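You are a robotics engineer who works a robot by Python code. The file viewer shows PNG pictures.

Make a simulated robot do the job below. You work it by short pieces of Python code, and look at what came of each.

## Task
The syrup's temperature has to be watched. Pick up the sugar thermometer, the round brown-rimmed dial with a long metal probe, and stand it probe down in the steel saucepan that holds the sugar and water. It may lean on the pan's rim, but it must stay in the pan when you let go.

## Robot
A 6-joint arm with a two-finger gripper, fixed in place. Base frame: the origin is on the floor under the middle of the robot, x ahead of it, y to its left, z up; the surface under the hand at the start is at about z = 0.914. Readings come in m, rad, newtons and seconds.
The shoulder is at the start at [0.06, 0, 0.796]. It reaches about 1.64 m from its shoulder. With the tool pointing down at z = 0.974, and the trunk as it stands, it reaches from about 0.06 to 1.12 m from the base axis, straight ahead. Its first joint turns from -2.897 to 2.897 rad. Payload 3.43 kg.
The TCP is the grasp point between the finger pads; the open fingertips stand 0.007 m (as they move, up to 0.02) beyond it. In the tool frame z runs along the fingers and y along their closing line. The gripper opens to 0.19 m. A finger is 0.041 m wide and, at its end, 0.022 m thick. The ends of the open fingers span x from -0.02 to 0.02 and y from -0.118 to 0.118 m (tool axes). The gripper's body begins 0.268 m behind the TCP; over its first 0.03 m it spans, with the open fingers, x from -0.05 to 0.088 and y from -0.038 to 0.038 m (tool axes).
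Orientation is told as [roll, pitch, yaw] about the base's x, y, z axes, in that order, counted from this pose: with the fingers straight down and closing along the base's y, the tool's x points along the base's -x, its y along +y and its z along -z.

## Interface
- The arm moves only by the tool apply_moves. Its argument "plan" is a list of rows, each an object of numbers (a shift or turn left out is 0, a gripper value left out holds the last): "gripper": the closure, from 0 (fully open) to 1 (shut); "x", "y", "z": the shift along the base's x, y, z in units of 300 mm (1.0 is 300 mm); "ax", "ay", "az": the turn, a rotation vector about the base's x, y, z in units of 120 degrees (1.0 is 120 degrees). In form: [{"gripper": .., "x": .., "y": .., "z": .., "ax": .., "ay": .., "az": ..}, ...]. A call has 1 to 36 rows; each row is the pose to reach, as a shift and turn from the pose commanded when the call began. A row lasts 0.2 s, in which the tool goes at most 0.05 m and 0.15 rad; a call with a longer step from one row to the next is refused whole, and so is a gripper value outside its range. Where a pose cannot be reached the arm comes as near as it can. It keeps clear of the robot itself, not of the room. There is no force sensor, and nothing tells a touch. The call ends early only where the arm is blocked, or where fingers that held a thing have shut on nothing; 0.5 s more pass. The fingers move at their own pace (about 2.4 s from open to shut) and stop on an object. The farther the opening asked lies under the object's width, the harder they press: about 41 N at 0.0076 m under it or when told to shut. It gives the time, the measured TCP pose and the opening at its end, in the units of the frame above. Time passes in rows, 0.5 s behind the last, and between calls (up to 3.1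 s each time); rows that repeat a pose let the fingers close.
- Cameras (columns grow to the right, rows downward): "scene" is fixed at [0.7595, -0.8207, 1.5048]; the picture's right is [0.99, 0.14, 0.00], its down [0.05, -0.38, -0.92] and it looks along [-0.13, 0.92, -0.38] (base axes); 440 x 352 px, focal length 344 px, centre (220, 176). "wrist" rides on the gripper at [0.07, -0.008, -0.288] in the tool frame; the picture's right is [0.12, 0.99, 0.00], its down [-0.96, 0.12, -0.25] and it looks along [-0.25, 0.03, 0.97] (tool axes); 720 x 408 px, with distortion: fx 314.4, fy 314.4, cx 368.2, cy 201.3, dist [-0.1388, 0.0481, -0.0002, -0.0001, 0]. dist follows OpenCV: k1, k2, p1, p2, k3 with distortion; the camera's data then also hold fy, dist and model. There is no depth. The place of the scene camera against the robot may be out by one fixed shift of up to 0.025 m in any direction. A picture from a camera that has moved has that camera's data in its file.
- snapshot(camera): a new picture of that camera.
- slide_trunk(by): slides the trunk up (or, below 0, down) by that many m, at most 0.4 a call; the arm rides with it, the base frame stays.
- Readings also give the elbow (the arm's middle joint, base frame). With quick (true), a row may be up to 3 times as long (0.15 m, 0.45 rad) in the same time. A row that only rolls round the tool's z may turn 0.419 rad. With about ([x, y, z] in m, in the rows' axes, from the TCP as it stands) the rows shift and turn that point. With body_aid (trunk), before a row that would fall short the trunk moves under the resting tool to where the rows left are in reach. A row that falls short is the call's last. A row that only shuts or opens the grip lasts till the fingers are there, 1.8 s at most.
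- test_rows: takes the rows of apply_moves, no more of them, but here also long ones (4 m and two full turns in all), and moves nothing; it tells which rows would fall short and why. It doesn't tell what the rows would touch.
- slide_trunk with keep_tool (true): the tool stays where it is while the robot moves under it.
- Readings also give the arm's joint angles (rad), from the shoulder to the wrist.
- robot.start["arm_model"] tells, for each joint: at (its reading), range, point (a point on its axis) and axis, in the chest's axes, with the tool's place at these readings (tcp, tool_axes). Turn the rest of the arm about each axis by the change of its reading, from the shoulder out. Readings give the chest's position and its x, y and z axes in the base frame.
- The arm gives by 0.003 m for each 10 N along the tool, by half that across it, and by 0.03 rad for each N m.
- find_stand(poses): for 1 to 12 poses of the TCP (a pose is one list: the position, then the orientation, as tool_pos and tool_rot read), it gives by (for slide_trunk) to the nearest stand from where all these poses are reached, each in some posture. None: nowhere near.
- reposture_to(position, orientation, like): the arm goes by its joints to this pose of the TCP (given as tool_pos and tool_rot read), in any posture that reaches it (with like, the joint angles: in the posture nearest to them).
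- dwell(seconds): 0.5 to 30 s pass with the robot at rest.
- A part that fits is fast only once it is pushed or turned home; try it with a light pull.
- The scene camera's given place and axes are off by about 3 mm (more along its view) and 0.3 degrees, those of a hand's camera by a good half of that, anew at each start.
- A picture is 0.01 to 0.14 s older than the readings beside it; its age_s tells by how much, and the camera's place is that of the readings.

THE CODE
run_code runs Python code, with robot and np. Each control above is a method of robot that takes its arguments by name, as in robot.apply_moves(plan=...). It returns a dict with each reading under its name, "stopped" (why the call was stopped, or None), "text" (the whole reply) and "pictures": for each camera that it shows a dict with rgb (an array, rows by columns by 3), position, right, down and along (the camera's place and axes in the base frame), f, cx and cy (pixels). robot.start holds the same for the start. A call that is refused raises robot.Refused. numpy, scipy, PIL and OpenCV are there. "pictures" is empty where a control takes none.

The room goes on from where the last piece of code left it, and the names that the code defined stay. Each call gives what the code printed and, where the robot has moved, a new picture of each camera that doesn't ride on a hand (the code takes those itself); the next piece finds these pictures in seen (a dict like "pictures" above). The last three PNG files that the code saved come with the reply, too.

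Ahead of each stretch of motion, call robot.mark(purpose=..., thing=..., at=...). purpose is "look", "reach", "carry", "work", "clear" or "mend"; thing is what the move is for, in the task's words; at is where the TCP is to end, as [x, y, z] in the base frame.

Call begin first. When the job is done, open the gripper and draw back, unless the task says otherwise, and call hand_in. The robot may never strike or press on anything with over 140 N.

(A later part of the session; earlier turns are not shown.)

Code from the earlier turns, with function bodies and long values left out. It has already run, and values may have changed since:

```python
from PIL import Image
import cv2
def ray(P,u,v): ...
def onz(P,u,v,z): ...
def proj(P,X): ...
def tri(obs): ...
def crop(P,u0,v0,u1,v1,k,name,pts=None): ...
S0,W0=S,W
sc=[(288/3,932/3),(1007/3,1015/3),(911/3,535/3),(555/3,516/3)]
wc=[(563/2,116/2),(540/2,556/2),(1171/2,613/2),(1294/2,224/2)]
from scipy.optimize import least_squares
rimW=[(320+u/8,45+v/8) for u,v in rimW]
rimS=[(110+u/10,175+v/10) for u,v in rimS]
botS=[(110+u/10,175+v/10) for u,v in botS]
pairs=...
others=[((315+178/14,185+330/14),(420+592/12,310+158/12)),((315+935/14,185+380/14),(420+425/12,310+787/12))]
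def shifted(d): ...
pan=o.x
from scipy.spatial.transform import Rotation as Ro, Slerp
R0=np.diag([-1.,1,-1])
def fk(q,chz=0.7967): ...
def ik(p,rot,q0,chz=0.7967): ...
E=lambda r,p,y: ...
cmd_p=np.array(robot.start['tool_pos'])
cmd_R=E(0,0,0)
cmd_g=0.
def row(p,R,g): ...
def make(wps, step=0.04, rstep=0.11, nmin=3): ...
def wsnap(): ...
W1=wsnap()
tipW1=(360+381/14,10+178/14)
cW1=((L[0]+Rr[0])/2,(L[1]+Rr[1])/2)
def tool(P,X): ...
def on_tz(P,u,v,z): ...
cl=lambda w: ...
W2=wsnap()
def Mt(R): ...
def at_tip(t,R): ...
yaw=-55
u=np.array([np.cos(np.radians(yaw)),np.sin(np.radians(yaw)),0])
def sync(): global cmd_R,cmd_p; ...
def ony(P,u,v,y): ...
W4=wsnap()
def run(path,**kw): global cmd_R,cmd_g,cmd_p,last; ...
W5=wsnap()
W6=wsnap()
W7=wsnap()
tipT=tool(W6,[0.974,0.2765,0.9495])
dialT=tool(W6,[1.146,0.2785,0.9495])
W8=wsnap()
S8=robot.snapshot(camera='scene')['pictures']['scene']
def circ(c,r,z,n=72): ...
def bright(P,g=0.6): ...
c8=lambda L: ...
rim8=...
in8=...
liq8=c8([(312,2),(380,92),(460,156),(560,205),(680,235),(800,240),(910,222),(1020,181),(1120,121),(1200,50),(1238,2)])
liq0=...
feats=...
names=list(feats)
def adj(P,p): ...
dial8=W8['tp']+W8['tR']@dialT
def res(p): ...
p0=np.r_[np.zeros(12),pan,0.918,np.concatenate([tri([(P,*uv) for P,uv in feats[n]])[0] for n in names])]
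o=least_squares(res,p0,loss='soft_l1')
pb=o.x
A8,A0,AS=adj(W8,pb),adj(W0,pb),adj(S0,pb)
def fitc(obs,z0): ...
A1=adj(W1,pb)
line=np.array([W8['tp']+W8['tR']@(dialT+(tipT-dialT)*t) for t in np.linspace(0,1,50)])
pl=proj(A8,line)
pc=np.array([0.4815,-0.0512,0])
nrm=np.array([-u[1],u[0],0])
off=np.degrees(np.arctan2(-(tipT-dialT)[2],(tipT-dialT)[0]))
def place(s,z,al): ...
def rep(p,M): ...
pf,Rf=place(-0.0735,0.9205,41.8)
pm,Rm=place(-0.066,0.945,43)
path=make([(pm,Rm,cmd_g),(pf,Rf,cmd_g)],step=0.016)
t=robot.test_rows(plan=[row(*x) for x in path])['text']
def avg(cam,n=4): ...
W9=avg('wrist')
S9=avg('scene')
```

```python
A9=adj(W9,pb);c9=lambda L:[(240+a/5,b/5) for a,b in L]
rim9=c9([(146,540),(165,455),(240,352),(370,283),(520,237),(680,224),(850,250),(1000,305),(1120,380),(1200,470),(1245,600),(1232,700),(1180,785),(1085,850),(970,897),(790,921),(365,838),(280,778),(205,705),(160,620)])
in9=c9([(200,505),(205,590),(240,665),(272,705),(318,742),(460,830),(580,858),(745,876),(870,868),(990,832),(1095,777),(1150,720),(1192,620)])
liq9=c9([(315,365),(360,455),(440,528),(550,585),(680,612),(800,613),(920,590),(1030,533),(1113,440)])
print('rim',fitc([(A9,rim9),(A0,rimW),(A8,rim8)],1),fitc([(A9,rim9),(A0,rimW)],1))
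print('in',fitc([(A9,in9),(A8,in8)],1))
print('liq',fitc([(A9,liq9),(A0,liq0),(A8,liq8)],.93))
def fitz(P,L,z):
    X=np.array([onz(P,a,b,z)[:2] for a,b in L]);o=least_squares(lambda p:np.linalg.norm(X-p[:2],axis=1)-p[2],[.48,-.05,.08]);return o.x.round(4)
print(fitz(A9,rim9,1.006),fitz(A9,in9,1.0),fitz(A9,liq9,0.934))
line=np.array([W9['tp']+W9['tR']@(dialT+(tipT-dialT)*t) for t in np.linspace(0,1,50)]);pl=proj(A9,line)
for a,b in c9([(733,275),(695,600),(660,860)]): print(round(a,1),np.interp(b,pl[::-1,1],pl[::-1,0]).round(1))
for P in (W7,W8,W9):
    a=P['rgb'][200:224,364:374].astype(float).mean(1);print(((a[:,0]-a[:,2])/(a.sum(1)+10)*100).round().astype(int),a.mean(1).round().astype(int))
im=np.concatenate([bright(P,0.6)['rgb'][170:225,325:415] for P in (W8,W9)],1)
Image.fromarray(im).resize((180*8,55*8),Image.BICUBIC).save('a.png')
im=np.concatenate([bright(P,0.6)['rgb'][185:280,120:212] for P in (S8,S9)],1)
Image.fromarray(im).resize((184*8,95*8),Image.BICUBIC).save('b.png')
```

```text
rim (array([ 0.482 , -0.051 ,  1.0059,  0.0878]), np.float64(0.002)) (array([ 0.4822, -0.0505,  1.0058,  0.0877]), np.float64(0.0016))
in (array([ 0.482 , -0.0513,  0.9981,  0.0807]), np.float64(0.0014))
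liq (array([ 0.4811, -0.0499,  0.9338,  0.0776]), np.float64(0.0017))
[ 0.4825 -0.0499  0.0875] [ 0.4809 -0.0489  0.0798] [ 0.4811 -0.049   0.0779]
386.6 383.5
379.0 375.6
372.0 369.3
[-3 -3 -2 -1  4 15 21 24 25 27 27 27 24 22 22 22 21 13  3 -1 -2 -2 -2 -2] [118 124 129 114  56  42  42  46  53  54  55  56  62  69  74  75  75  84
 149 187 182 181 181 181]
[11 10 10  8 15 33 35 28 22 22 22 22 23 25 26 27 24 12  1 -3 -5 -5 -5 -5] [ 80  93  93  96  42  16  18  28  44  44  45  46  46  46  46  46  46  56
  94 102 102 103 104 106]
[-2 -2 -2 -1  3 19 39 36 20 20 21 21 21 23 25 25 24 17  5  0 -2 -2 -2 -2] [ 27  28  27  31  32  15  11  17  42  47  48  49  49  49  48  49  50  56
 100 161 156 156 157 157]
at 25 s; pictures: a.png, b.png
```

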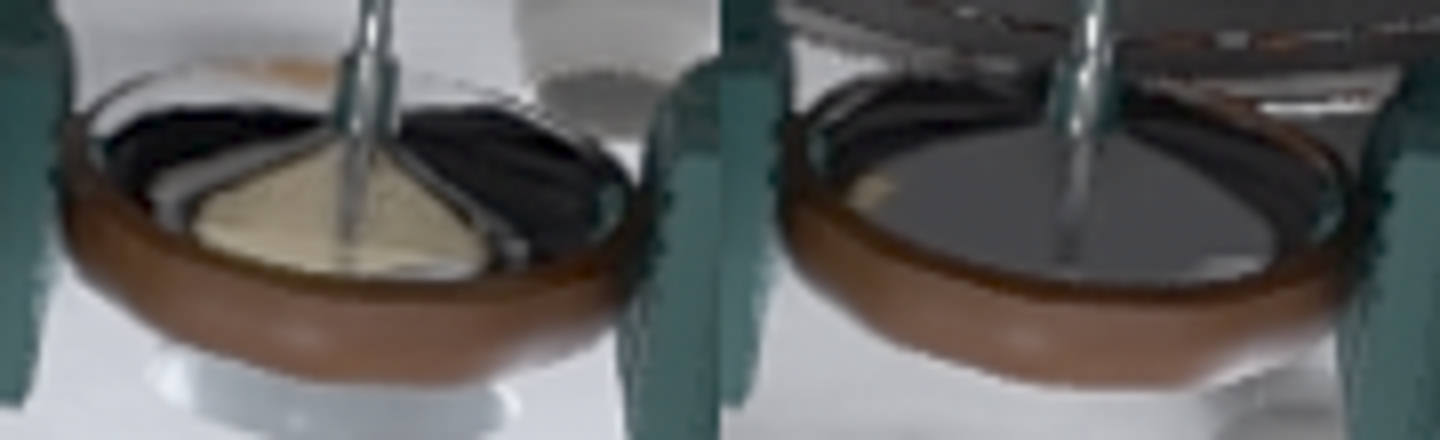

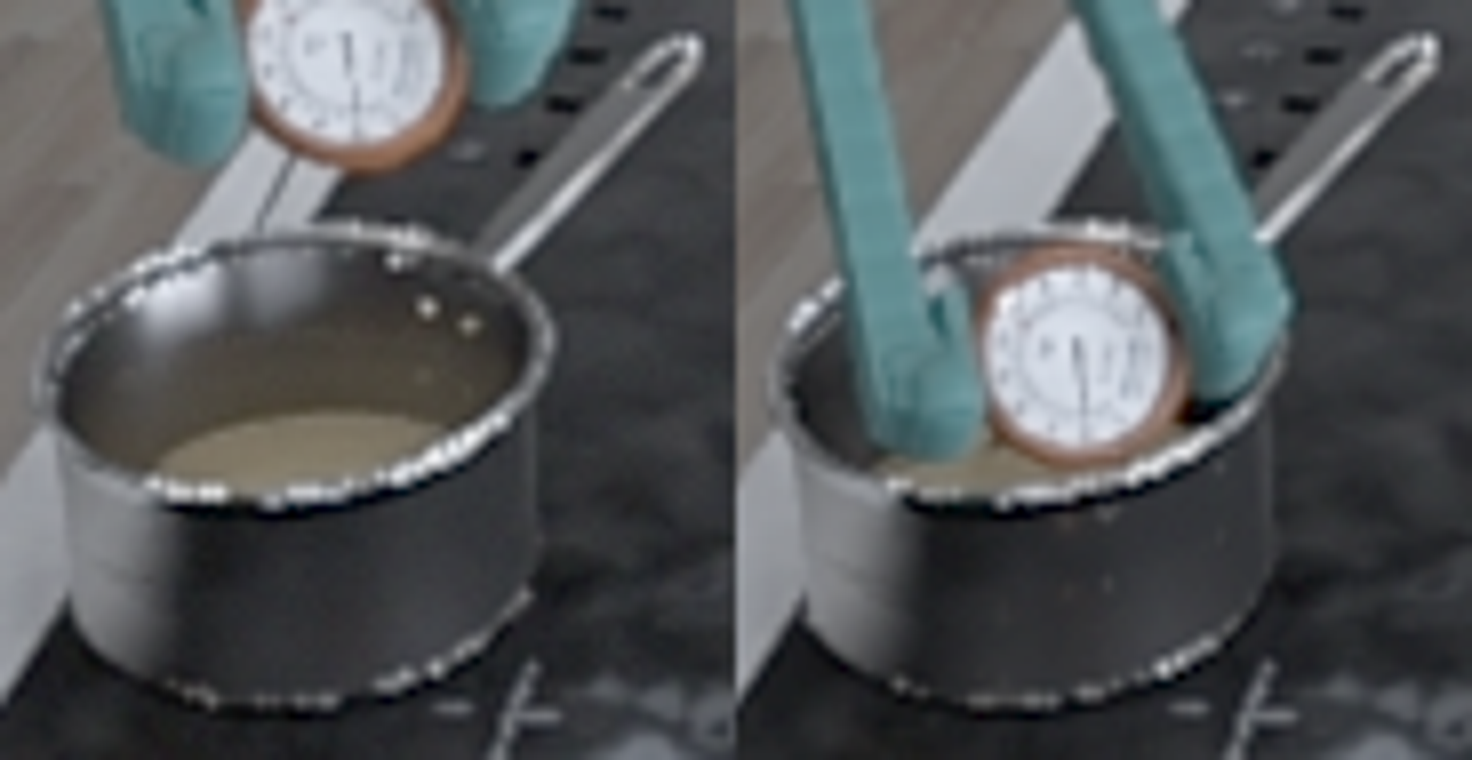

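```python
Bc=lambda P:np.c_[P['right'],P['down'],P['along']]
refs=[W1,W2,W5,W6,W7]
camT=np.mean([tool(P,P['position']) for P in refs],0);camR=Ro.from_matrix([P['tR'].T@Bc(P) for P in refs]).mean().as_matrix()
print([tool(P,P['position']).round(4) for P in refs+[W8,W9]])
def toolpose(P):
    M=Bc(P)@camR.T;return P['position']-M@camT,M
W10=wsnap()
for P in (W8,W9,W10):
    p,M=toolpose(P);print(p.round(4),Ro.from_matrix(M@R0).as_euler('xyz').round(3));rep(p,M)
print(cmd_p,cmd_R.as_euler('xyz'))
c=np.array([0.482,-0.050,0]);print((c-pc)@u,(c-pc)@nrm)
```

```text
[array([ 0.0698, -0.0092, -0.2877]), array([ 0.07  , -0.0113, -0.2881]), array([ 0.0699, -0.008 , -0.2882]), array([ 0.0697, -0.0099, -0.2874]), array([ 0.0706, -0.008 , -0.2886]), array([ 0.0697, -0.0099, -0.2888]), array([ 0.0695, -0.007 , -0.2873])]
[ 0.53   -0.116   1.1503] [-0.008 -0.96  -0.952]
tip [-0.0493  0.0015  1.0307] dial [0.0743 0.0025 1.1504] back edge [0.0961 0.0024 1.1221] front edge [0.1033 0.0025 1.1305] finger corner [0.0838 0.0485 1.123 ]
[ 0.5177 -0.1004  1.0358] [-0.    -0.911 -0.963]
tip [-0.0748  0.0016  0.9228] dial [0.0545 0.0014 1.0362] back edge [0.0749 0.0013 1.0068] front edge [0.0825 0.0013 1.0148] finger corner [0.0629 0.0474 1.0086]
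[ 0.5177 -0.1004  1.0358] [-0.    -0.911 -0.963]
tip [-0.0748  0.0016  0.9228] dial [0.0545 0.0014 1.0362] back edge [0.0749 0.0013 1.0068] front edge [0.0825 0.0013 1.0148] finger corner [0.0629 0.0474 1.0086]
[ 0.5169444  -0.10121569  1.0348554 ] [ 1.11022302e-16 -9.20542218e-01 -9.59931089e-01]
-0.0006961942349712665 0.0010978677457657514
at 25 s; pictures: none, as the robot has not moved
```

```python
pf,Rf=place(-0.0752,0.9228,39.7)
robot.mark(purpose='carry',thing='sugar thermometer',at=pf.tolist())
run(make([(pf,Rf,cmd_g)],step=0.003,nmin=3))
W11=avg('wrist');S11=avg('scene');rep(W11['tp'],W11['tR']);rep(*toolpose(W11));rep(cmd_p,Mt(cmd_R))
crop(bright(W11,0.7),240,0,500,245,5,'a.png')
crop(bright(S11,0.7),110,175,220,285,10,'b.png')
a=W11['rgb'][200:224,364:374].astype(float).mean(1);print(a.mean(1).round().astype(int))
```

```text
3 rows; stopped: None cmd [ 0.5183 -0.1032  1.0321]
time_s: 25.5
tool_pos: [0.5156, -0.1032, 1.0353]
tool_rot: [0.001, -0.888, -0.964]
grip_width: 0.0693
joint angles: [-0.536, -0.297, 0.0, 2.339, -0.965, 1.227, 1.909]
elbow: [-0.0759, -0.0816, 1.4886]
joints allow a turn about the tool's z of: [1.047, -4.887]
trunk travel left (down, up): [-0.171, 0.069]
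chest position: [-0.0004, -0.0, 0.7967]
chest axes: [[1.0, 0.0003, 0.0001], [-0.0003, 1.0, -0.0001], [-0.0001, 0.0001, 1.0]]
tip [-0.0763 -0.0017  0.9254] dial [ 0.0556 -0.0019  1.0358] back edge [ 0.0753 -0.002   1.006 ] front edge [ 0.0831 -0.002   1.0138] finger corner [0.0633 0.0441 1.0081]
tip [-7.540e-02 -4.000e-04  9.242e-01] dial [ 5.6300e-02 -3.0000e-04  1.0349e+00] back edge [ 7.6100e-02 -4.0000e-04  1.0051e+00] front edge [ 8.3900e-02 -4.0000e-04  1.0129e+00] finger corner [0.0641 0.0457 1.007 ]
tip [-0.0752 -0.      0.9228] dial [5.7100e-02 3.0000e-04 1.0327e+00] back edge [7.6700e-02 3.0000e-04 1.0028e+00] front edge [8.4600e-02 3.0000e-04 1.0106e+00] finger corner [0.0646 0.0463 1.0049]
[ 26  26  27  30  22  10  10  24  44  44  44  46  46  46  46  47  47  64
 135 148 145 144 145 145]
at 26 s; pictures: scene, a.png, b.png
```

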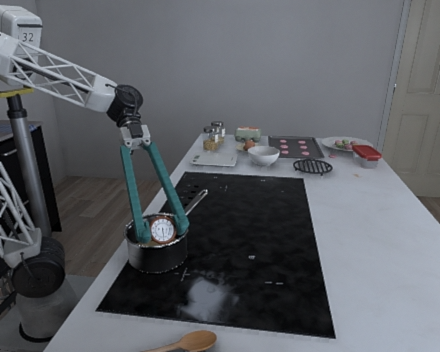

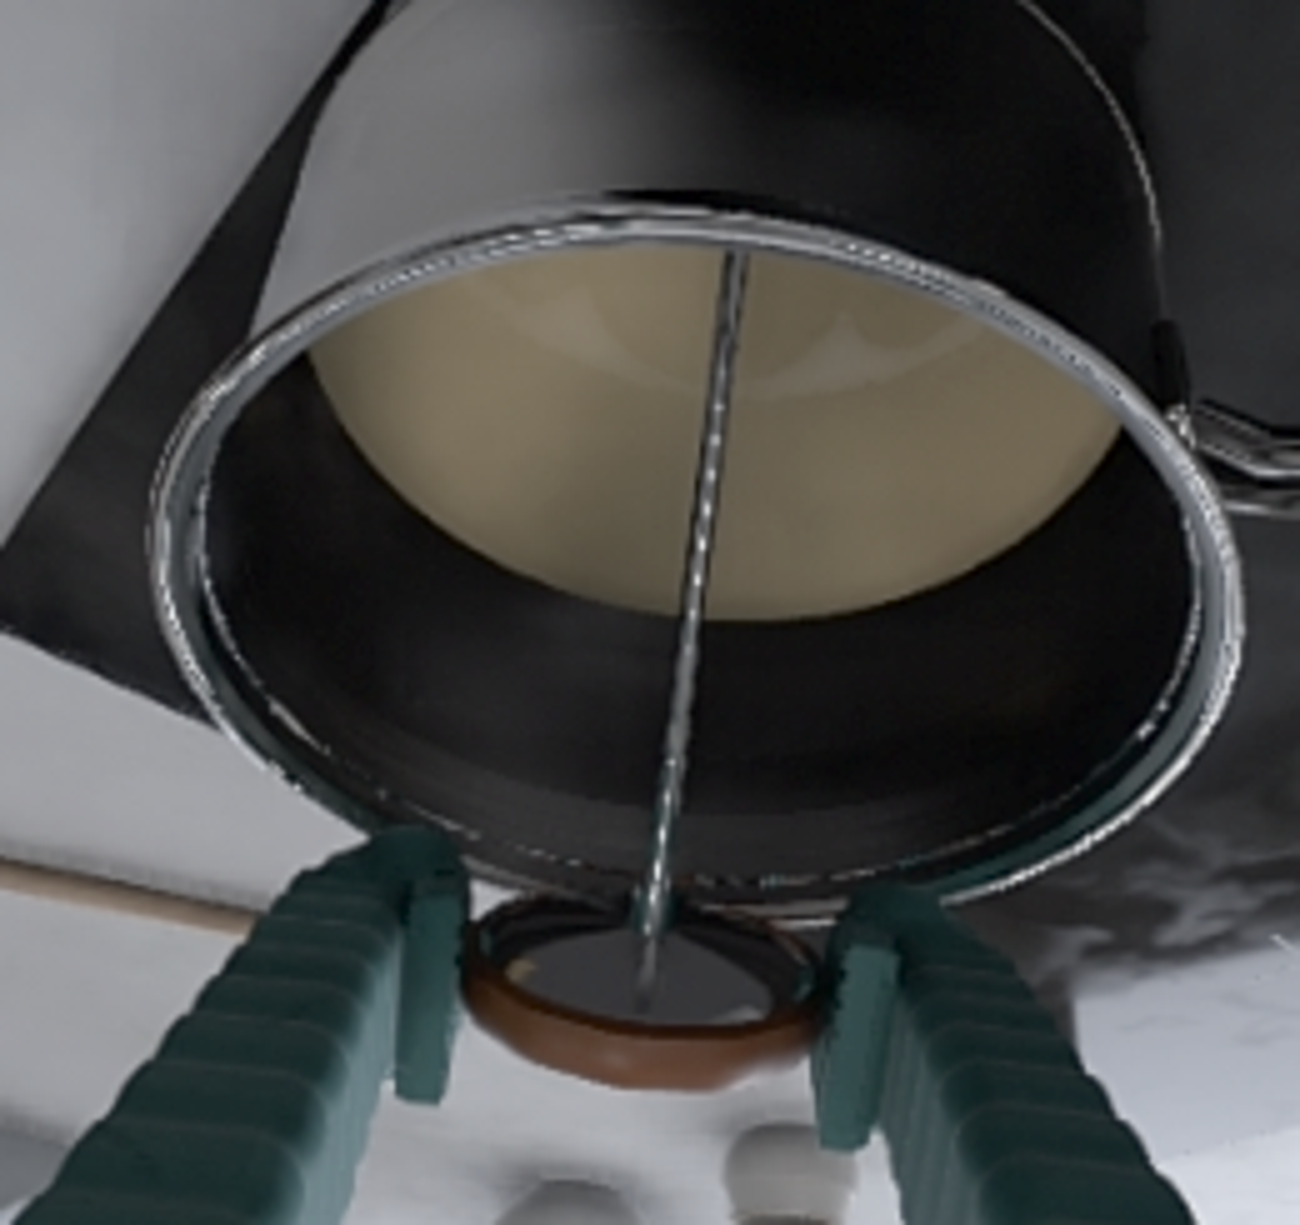

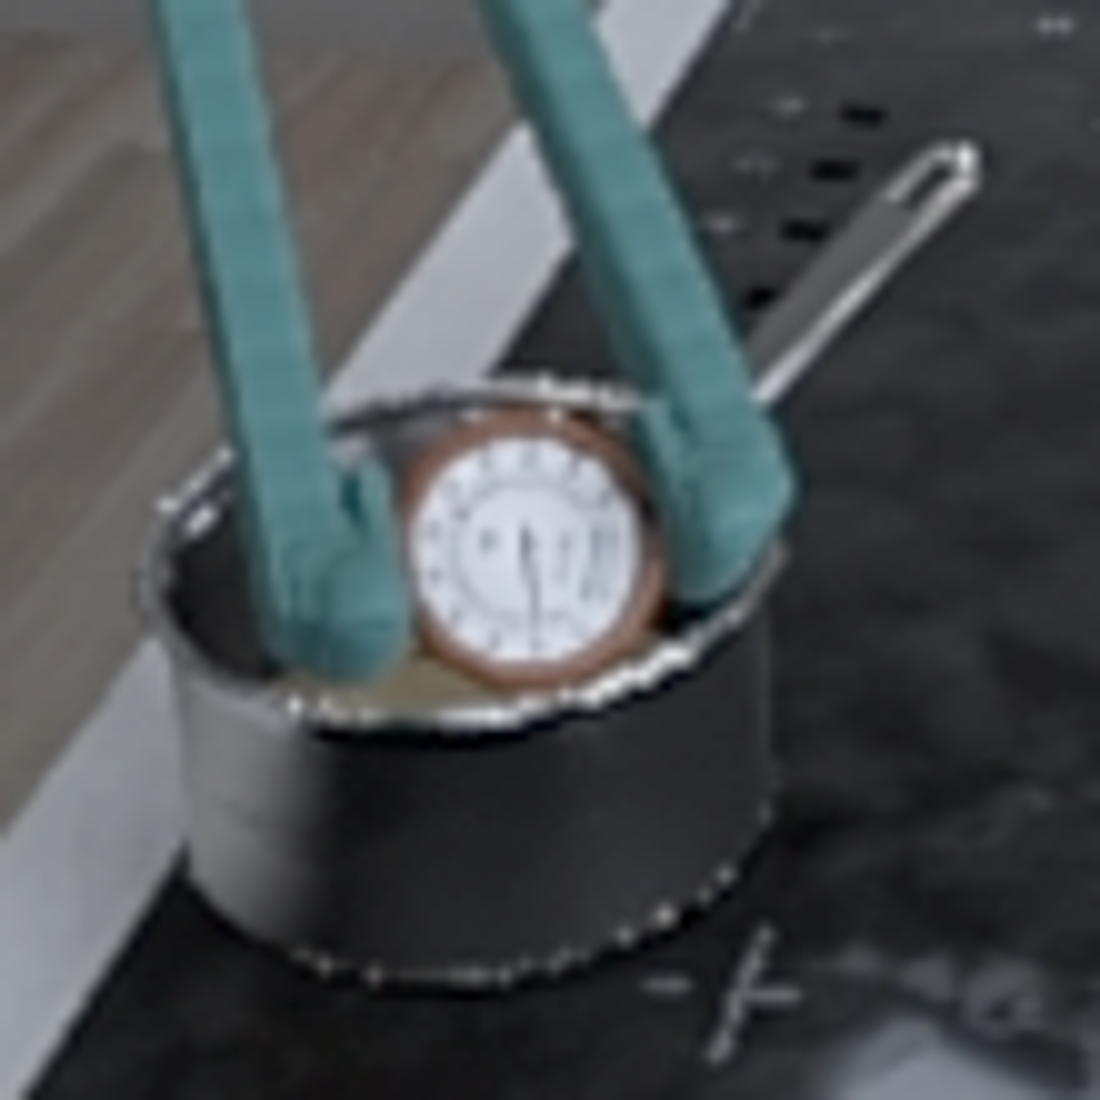

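```python
p1=pf+[0,0,0.002]-0.0007*u
robot.mark(purpose='clear',thing='sugar thermometer',at=p1.tolist())
run([(p1,Rf,cl(0.066)),(p1,Rf,cl(0.073)),(p1,Rf,cl(0.084))])
W12=avg('wrist');S12=avg('scene');rep(W12['tp'],W12['tR']);rep(*toolpose(W12))
crop(bright(W12,0.7),240,0,500,245,5,'a.png')
crop(bright(S12,0.7),110,175,220,285,10,'b.png')
```

```text
3 rows; stopped: None cmd [ 0.5179 -0.1026  1.0341]
time_s: 27.0
tool_pos: [0.5147, -0.1014, 1.0364]
tool_rot: [0.001, -0.888, -0.964]
grip_width: 0.0835
joint angles: [-0.536, -0.298, 0.0, 2.337, -0.963, 1.227, 1.906]
elbow: [-0.0812, -0.0846, 1.4872]
joints allow a turn about the tool's z of: [1.047, -4.887]
trunk travel left (down, up): [-0.171, 0.069]
chest position: [-0.0003, -0.0001, 0.7967]
chest axes: [[1.0, 0.0, 0.0], [0.0, 1.0, 0.0], [0.0, 0.0, 1.0]]
tip [-0.0783 -0.0014  0.9265] dial [ 0.0536 -0.0017  1.0369] back edge [ 0.0733 -0.0017  1.0071] front edge [ 0.0811 -0.0017  1.0149] finger corner [0.0613 0.0444 1.0092]
tip [-7.600e-02 -5.000e-04  9.264e-01] dial [ 5.5900e-02 -7.0000e-04  1.0369e+00] back edge [ 7.5600e-02 -8.0000e-04  1.0071e+00] front edge [ 8.3400e-02 -8.0000e-04  1.0149e+00] finger corner [0.0636 0.0454 1.0092]
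at 27 s; pictures: scene, a.png, b.png
```

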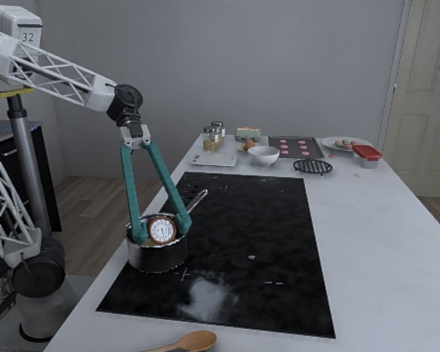

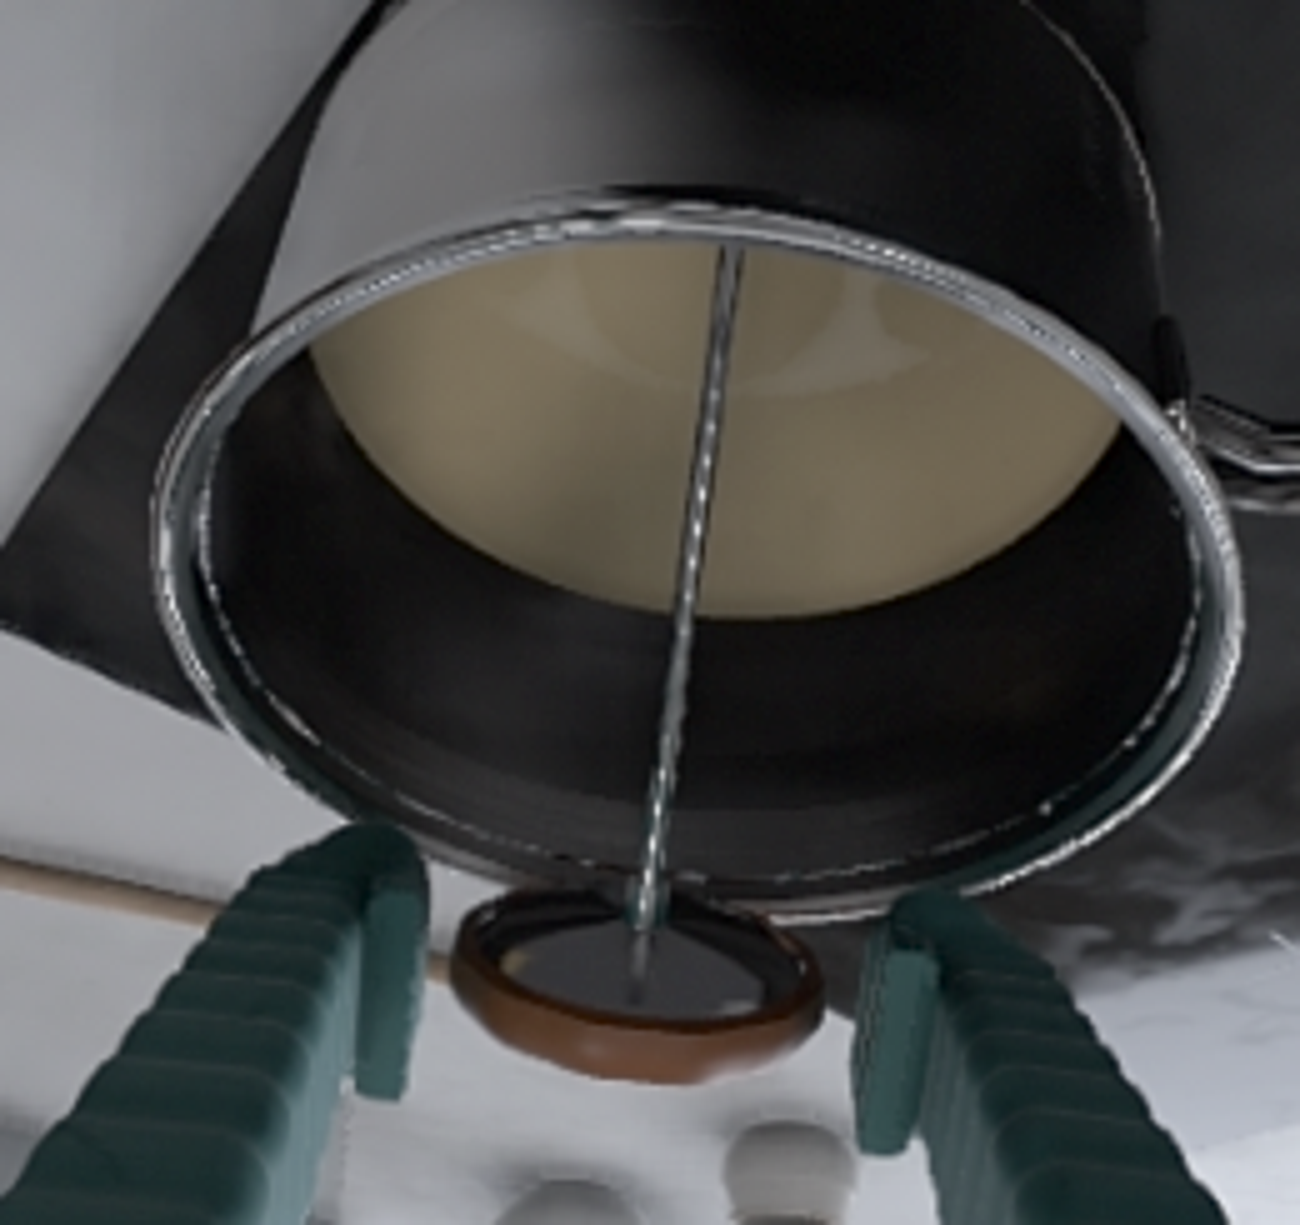

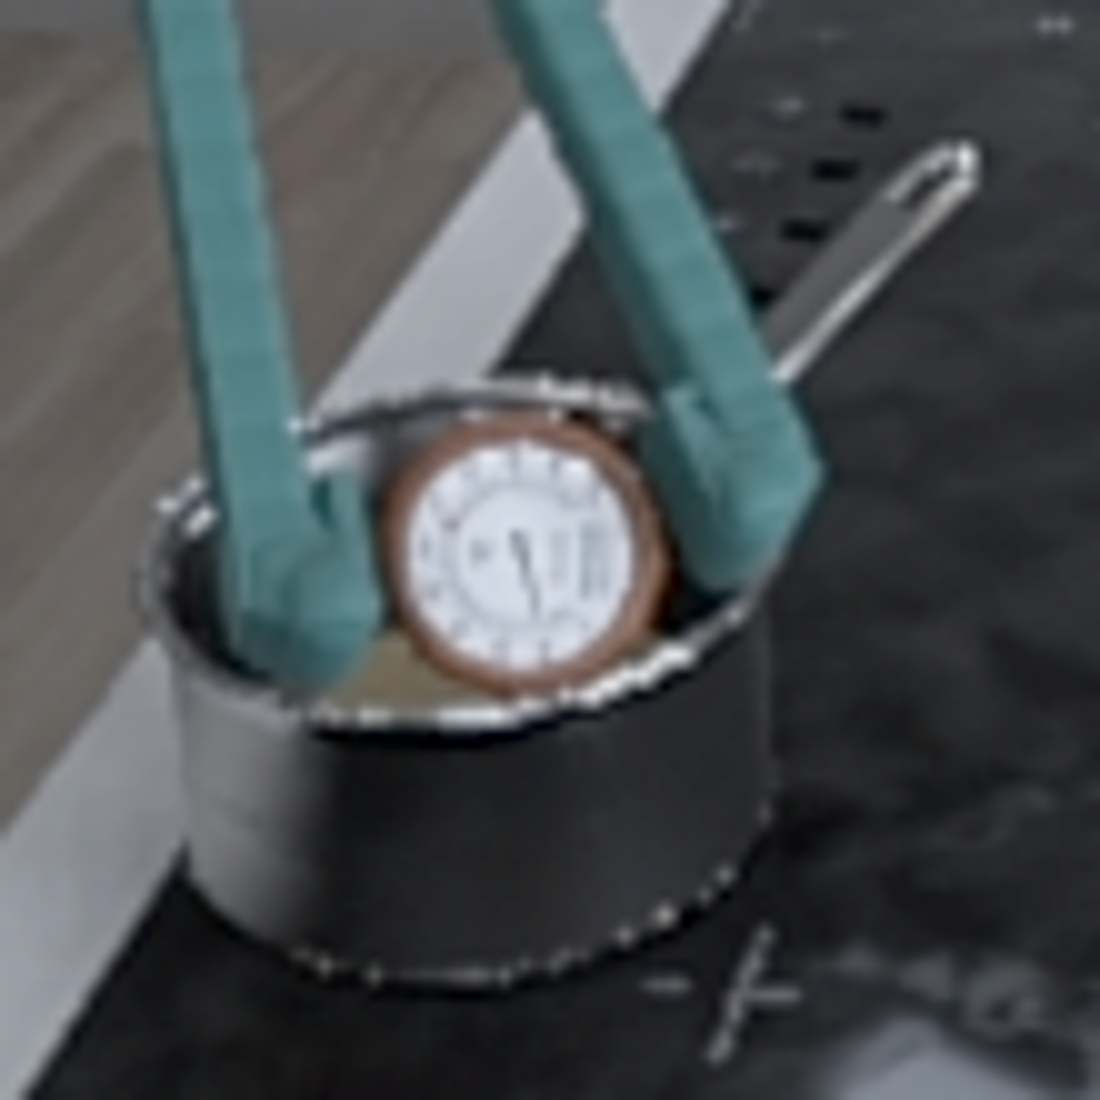

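```python
pe=p1+[0,0,0.19]-0.03*u
path=make([(p1+[0,0,0.02]-0.003*u,Rf,cl(0.115)),(p1+[0,0,0.08]-0.012*u,Rf,cl(0.15)),(pe,E(0,-38,yaw),0.)],step=0.025)
t=robot.test_rows(plan=[row(*x) for x in path])['text'];print(t)
assert 'every row' in t
robot.mark(purpose='clear',thing='sugar thermometer',at=pe.tolist())
run(path)
W13=avg('wrist');S13=avg('scene')
Image.fromarray(W13['rgb']).resize((1440,816),Image.LANCZOS).save('w.png')
crop(bright(S13,0.7),110,175,220,285,10,'b.png')
```

```text
every row is in reach
10 rows; stopped: None cmd [ 0.5007 -0.078   1.2241]
time_s: 29.3
tool_pos: [0.5004, -0.0785, 1.2252]
tool_rot: [-0.001, -0.658, -0.961]
grip_width: 0.1891
joint angles: [-0.417, -0.333, 0.0, 1.854, -0.646, 1.496, 1.389]
elbow: [-0.1094, -0.0727, 1.4765]
joints allow a turn about the tool's z of: [1.571, -4.363]
trunk travel left (down, up): [-0.171, 0.069]
chest position: [-0.0003, -0.0, 0.7967]
chest axes: [[1.0, 0.0, 0.0], [0.0, 1.0, -0.0001], [0.0, 0.0001, 1.0]]
at 29 s; pictures: scene, w.png, b.png
```

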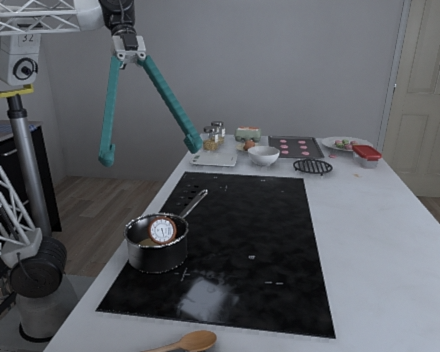

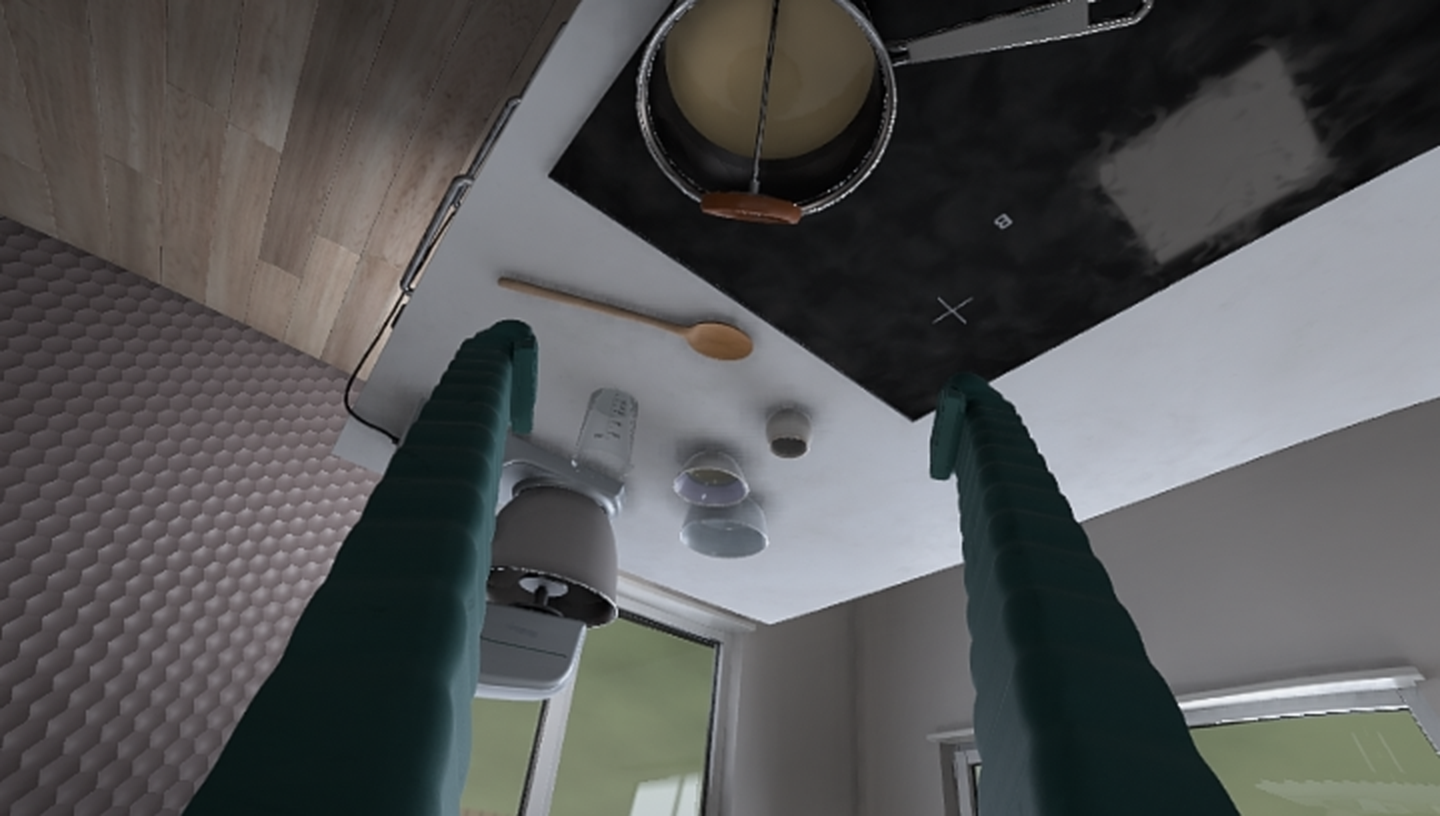

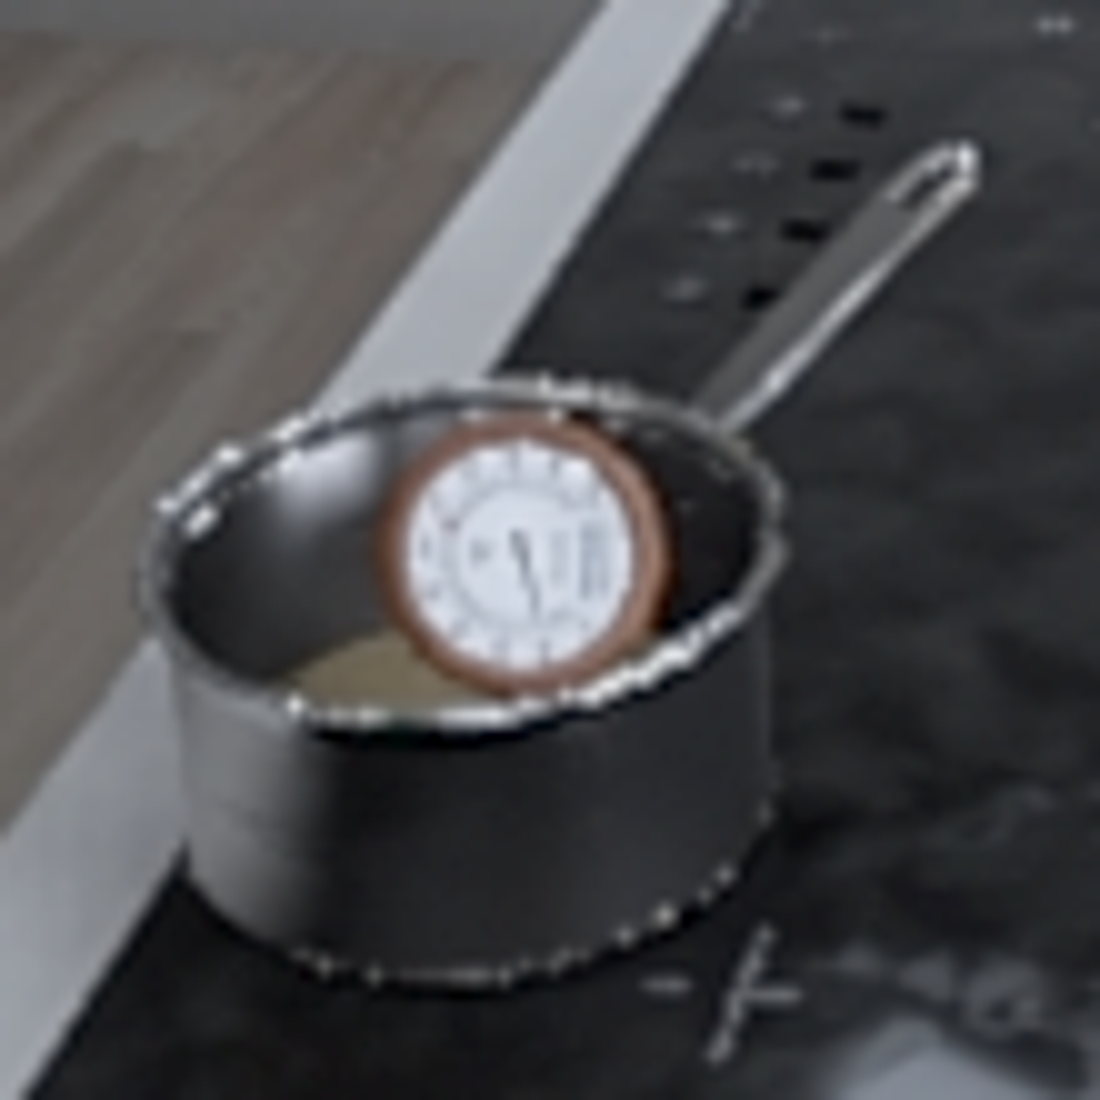

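```python
last=robot.dwell(seconds=3)
W14=avg('wrist');S14=avg('scene')
g=lambda P,s:cv2.cvtColor(P['rgb'][s],cv2.COLOR_RGB2GRAY).astype(np.float32)
for a,b,s in ((S12,S14,np.s_[217:245,149:175]),(W13,W14,np.s_[80:120,340:410])):
    print(cv2.findTransformECC(g(a,s),g(b,s),np.eye(2,3,dtype=np.float32),cv2.MOTION_EUCLIDEAN))
d,e=tri([(adj(W14,pb),751/2,207/2),(AS,110+524/10,175+553/10)]);print('dial',d,e,(d-pc)@u,(d-pc)@nrm)
Image.fromarray(np.concatenate([S0['rgb'][110:],S14['rgb'][110:]],0)).resize((1100,1210),Image.LANCZOS).save('a.png')
crop(bright(W14,0.7),305,0,465,125,8,'b.png')
```

```text
(0.9944855907281038, array([[ 0.9998164 ,  0.01916084, -0.2165237 ],
       [-0.01916084,  0.9998164 ,  0.22717378]], dtype=float32))
(0.9824699789449034, array([[ 0.9999811 , -0.00614337,  0.36189324],
       [ 0.00614337,  0.9999811 , -1.2400887 ]], dtype=float32))
dial [ 0.5128059  -0.09902787  1.0347436 ] [array([-0.2, -0.1]), array([ 0.1, -0. ])] 0.057134620905701705 -0.001788645244385147
at 32 s; pictures: scene, a.png, b.png
```

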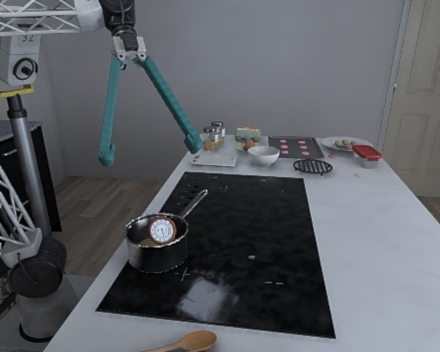

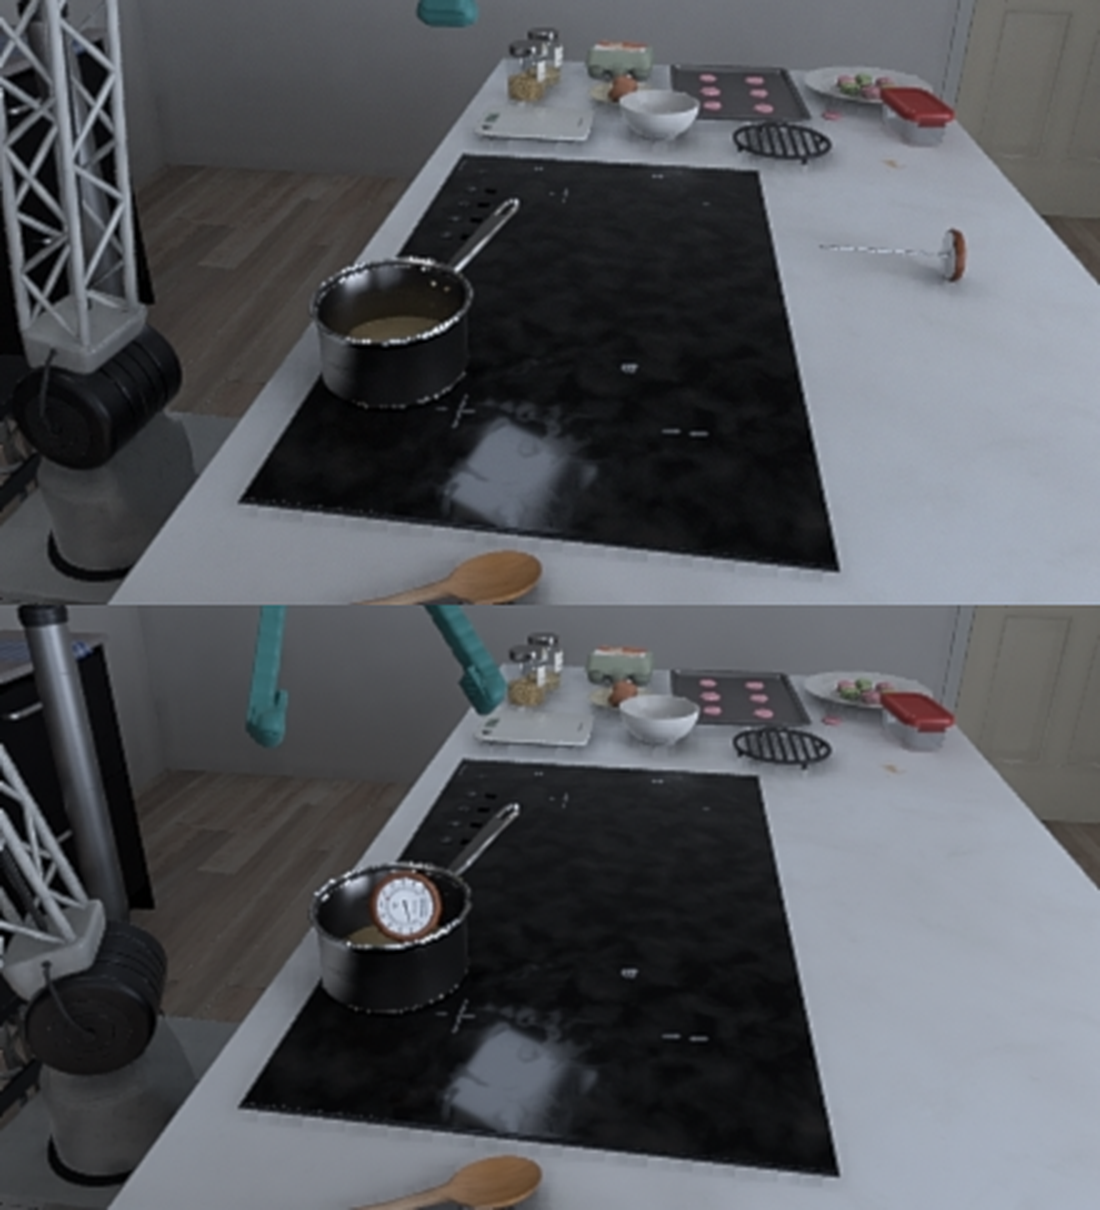

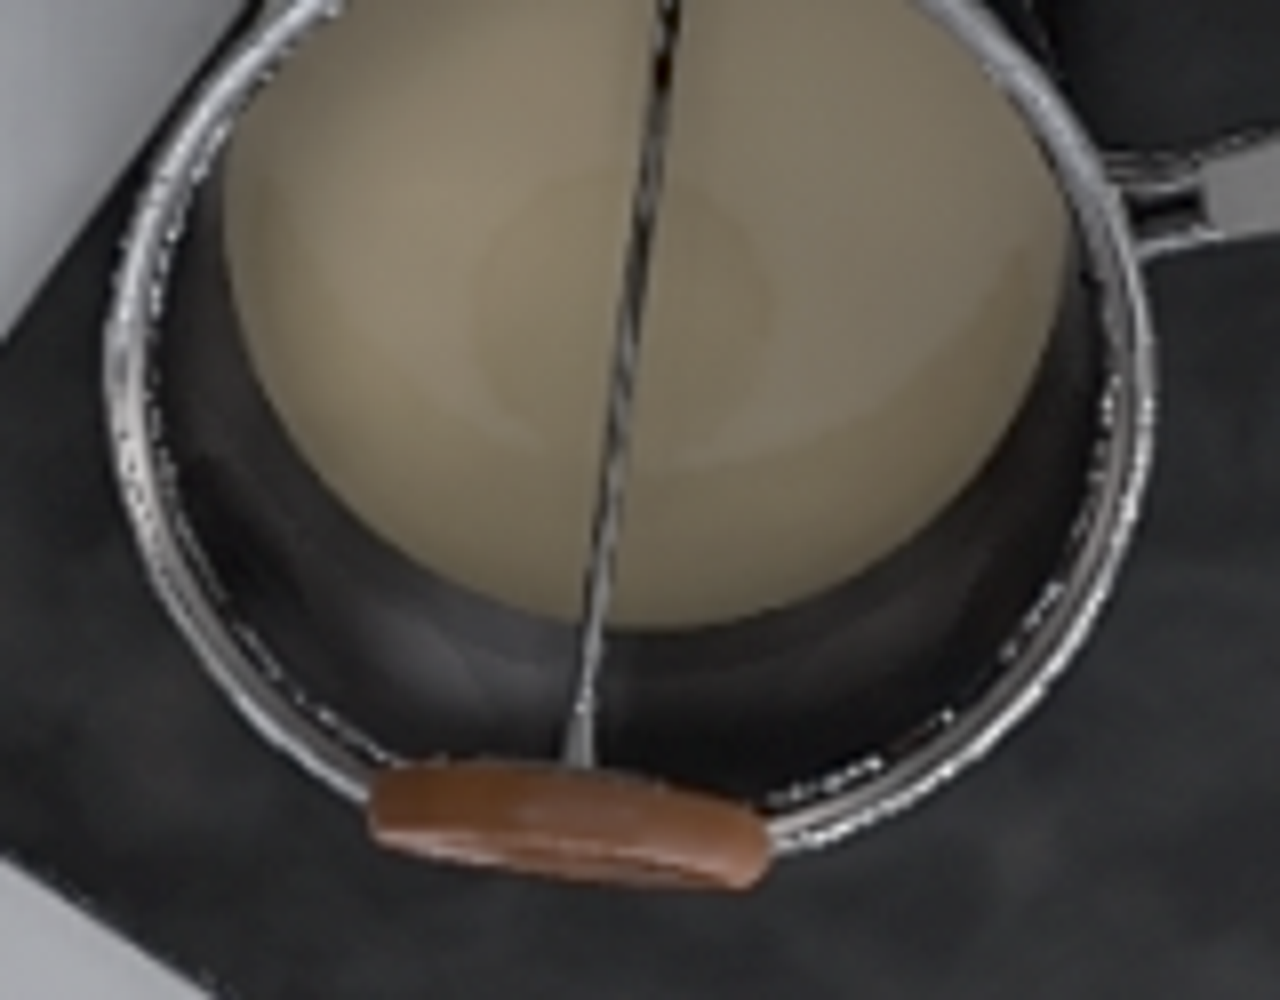

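```python
for a,b,s,m in ((S13,S14,np.s_[217:245,149:175],cv2.MOTION_EUCLIDEAN),(W13,W14,np.s_[80:120,340:410],0),(W13,W14,np.s_[150:190,330:390],0)):
    print(cv2.findTransformECC(g(a,s),g(b,s),np.eye(2,3,dtype=np.float32),m)[1].round(4).tolist())
```

```text
[[1.0, 9.999999747378752e-05, -0.004399999976158142], [-9.999999747378752e-05, 1.0, 0.0013000000035390258]]
[[1.0, 0.0, 0.37040001153945923], [0.0, 1.0, -1.007200002670288]]
[[1.0, 0.0, 0.8578000068664551], [0.0, 1.0, -1.2064000368118286]]
at 32 s; pictures: none, as the robot has not moved
```

Request:
hand_in()

```text
Handed in.
```

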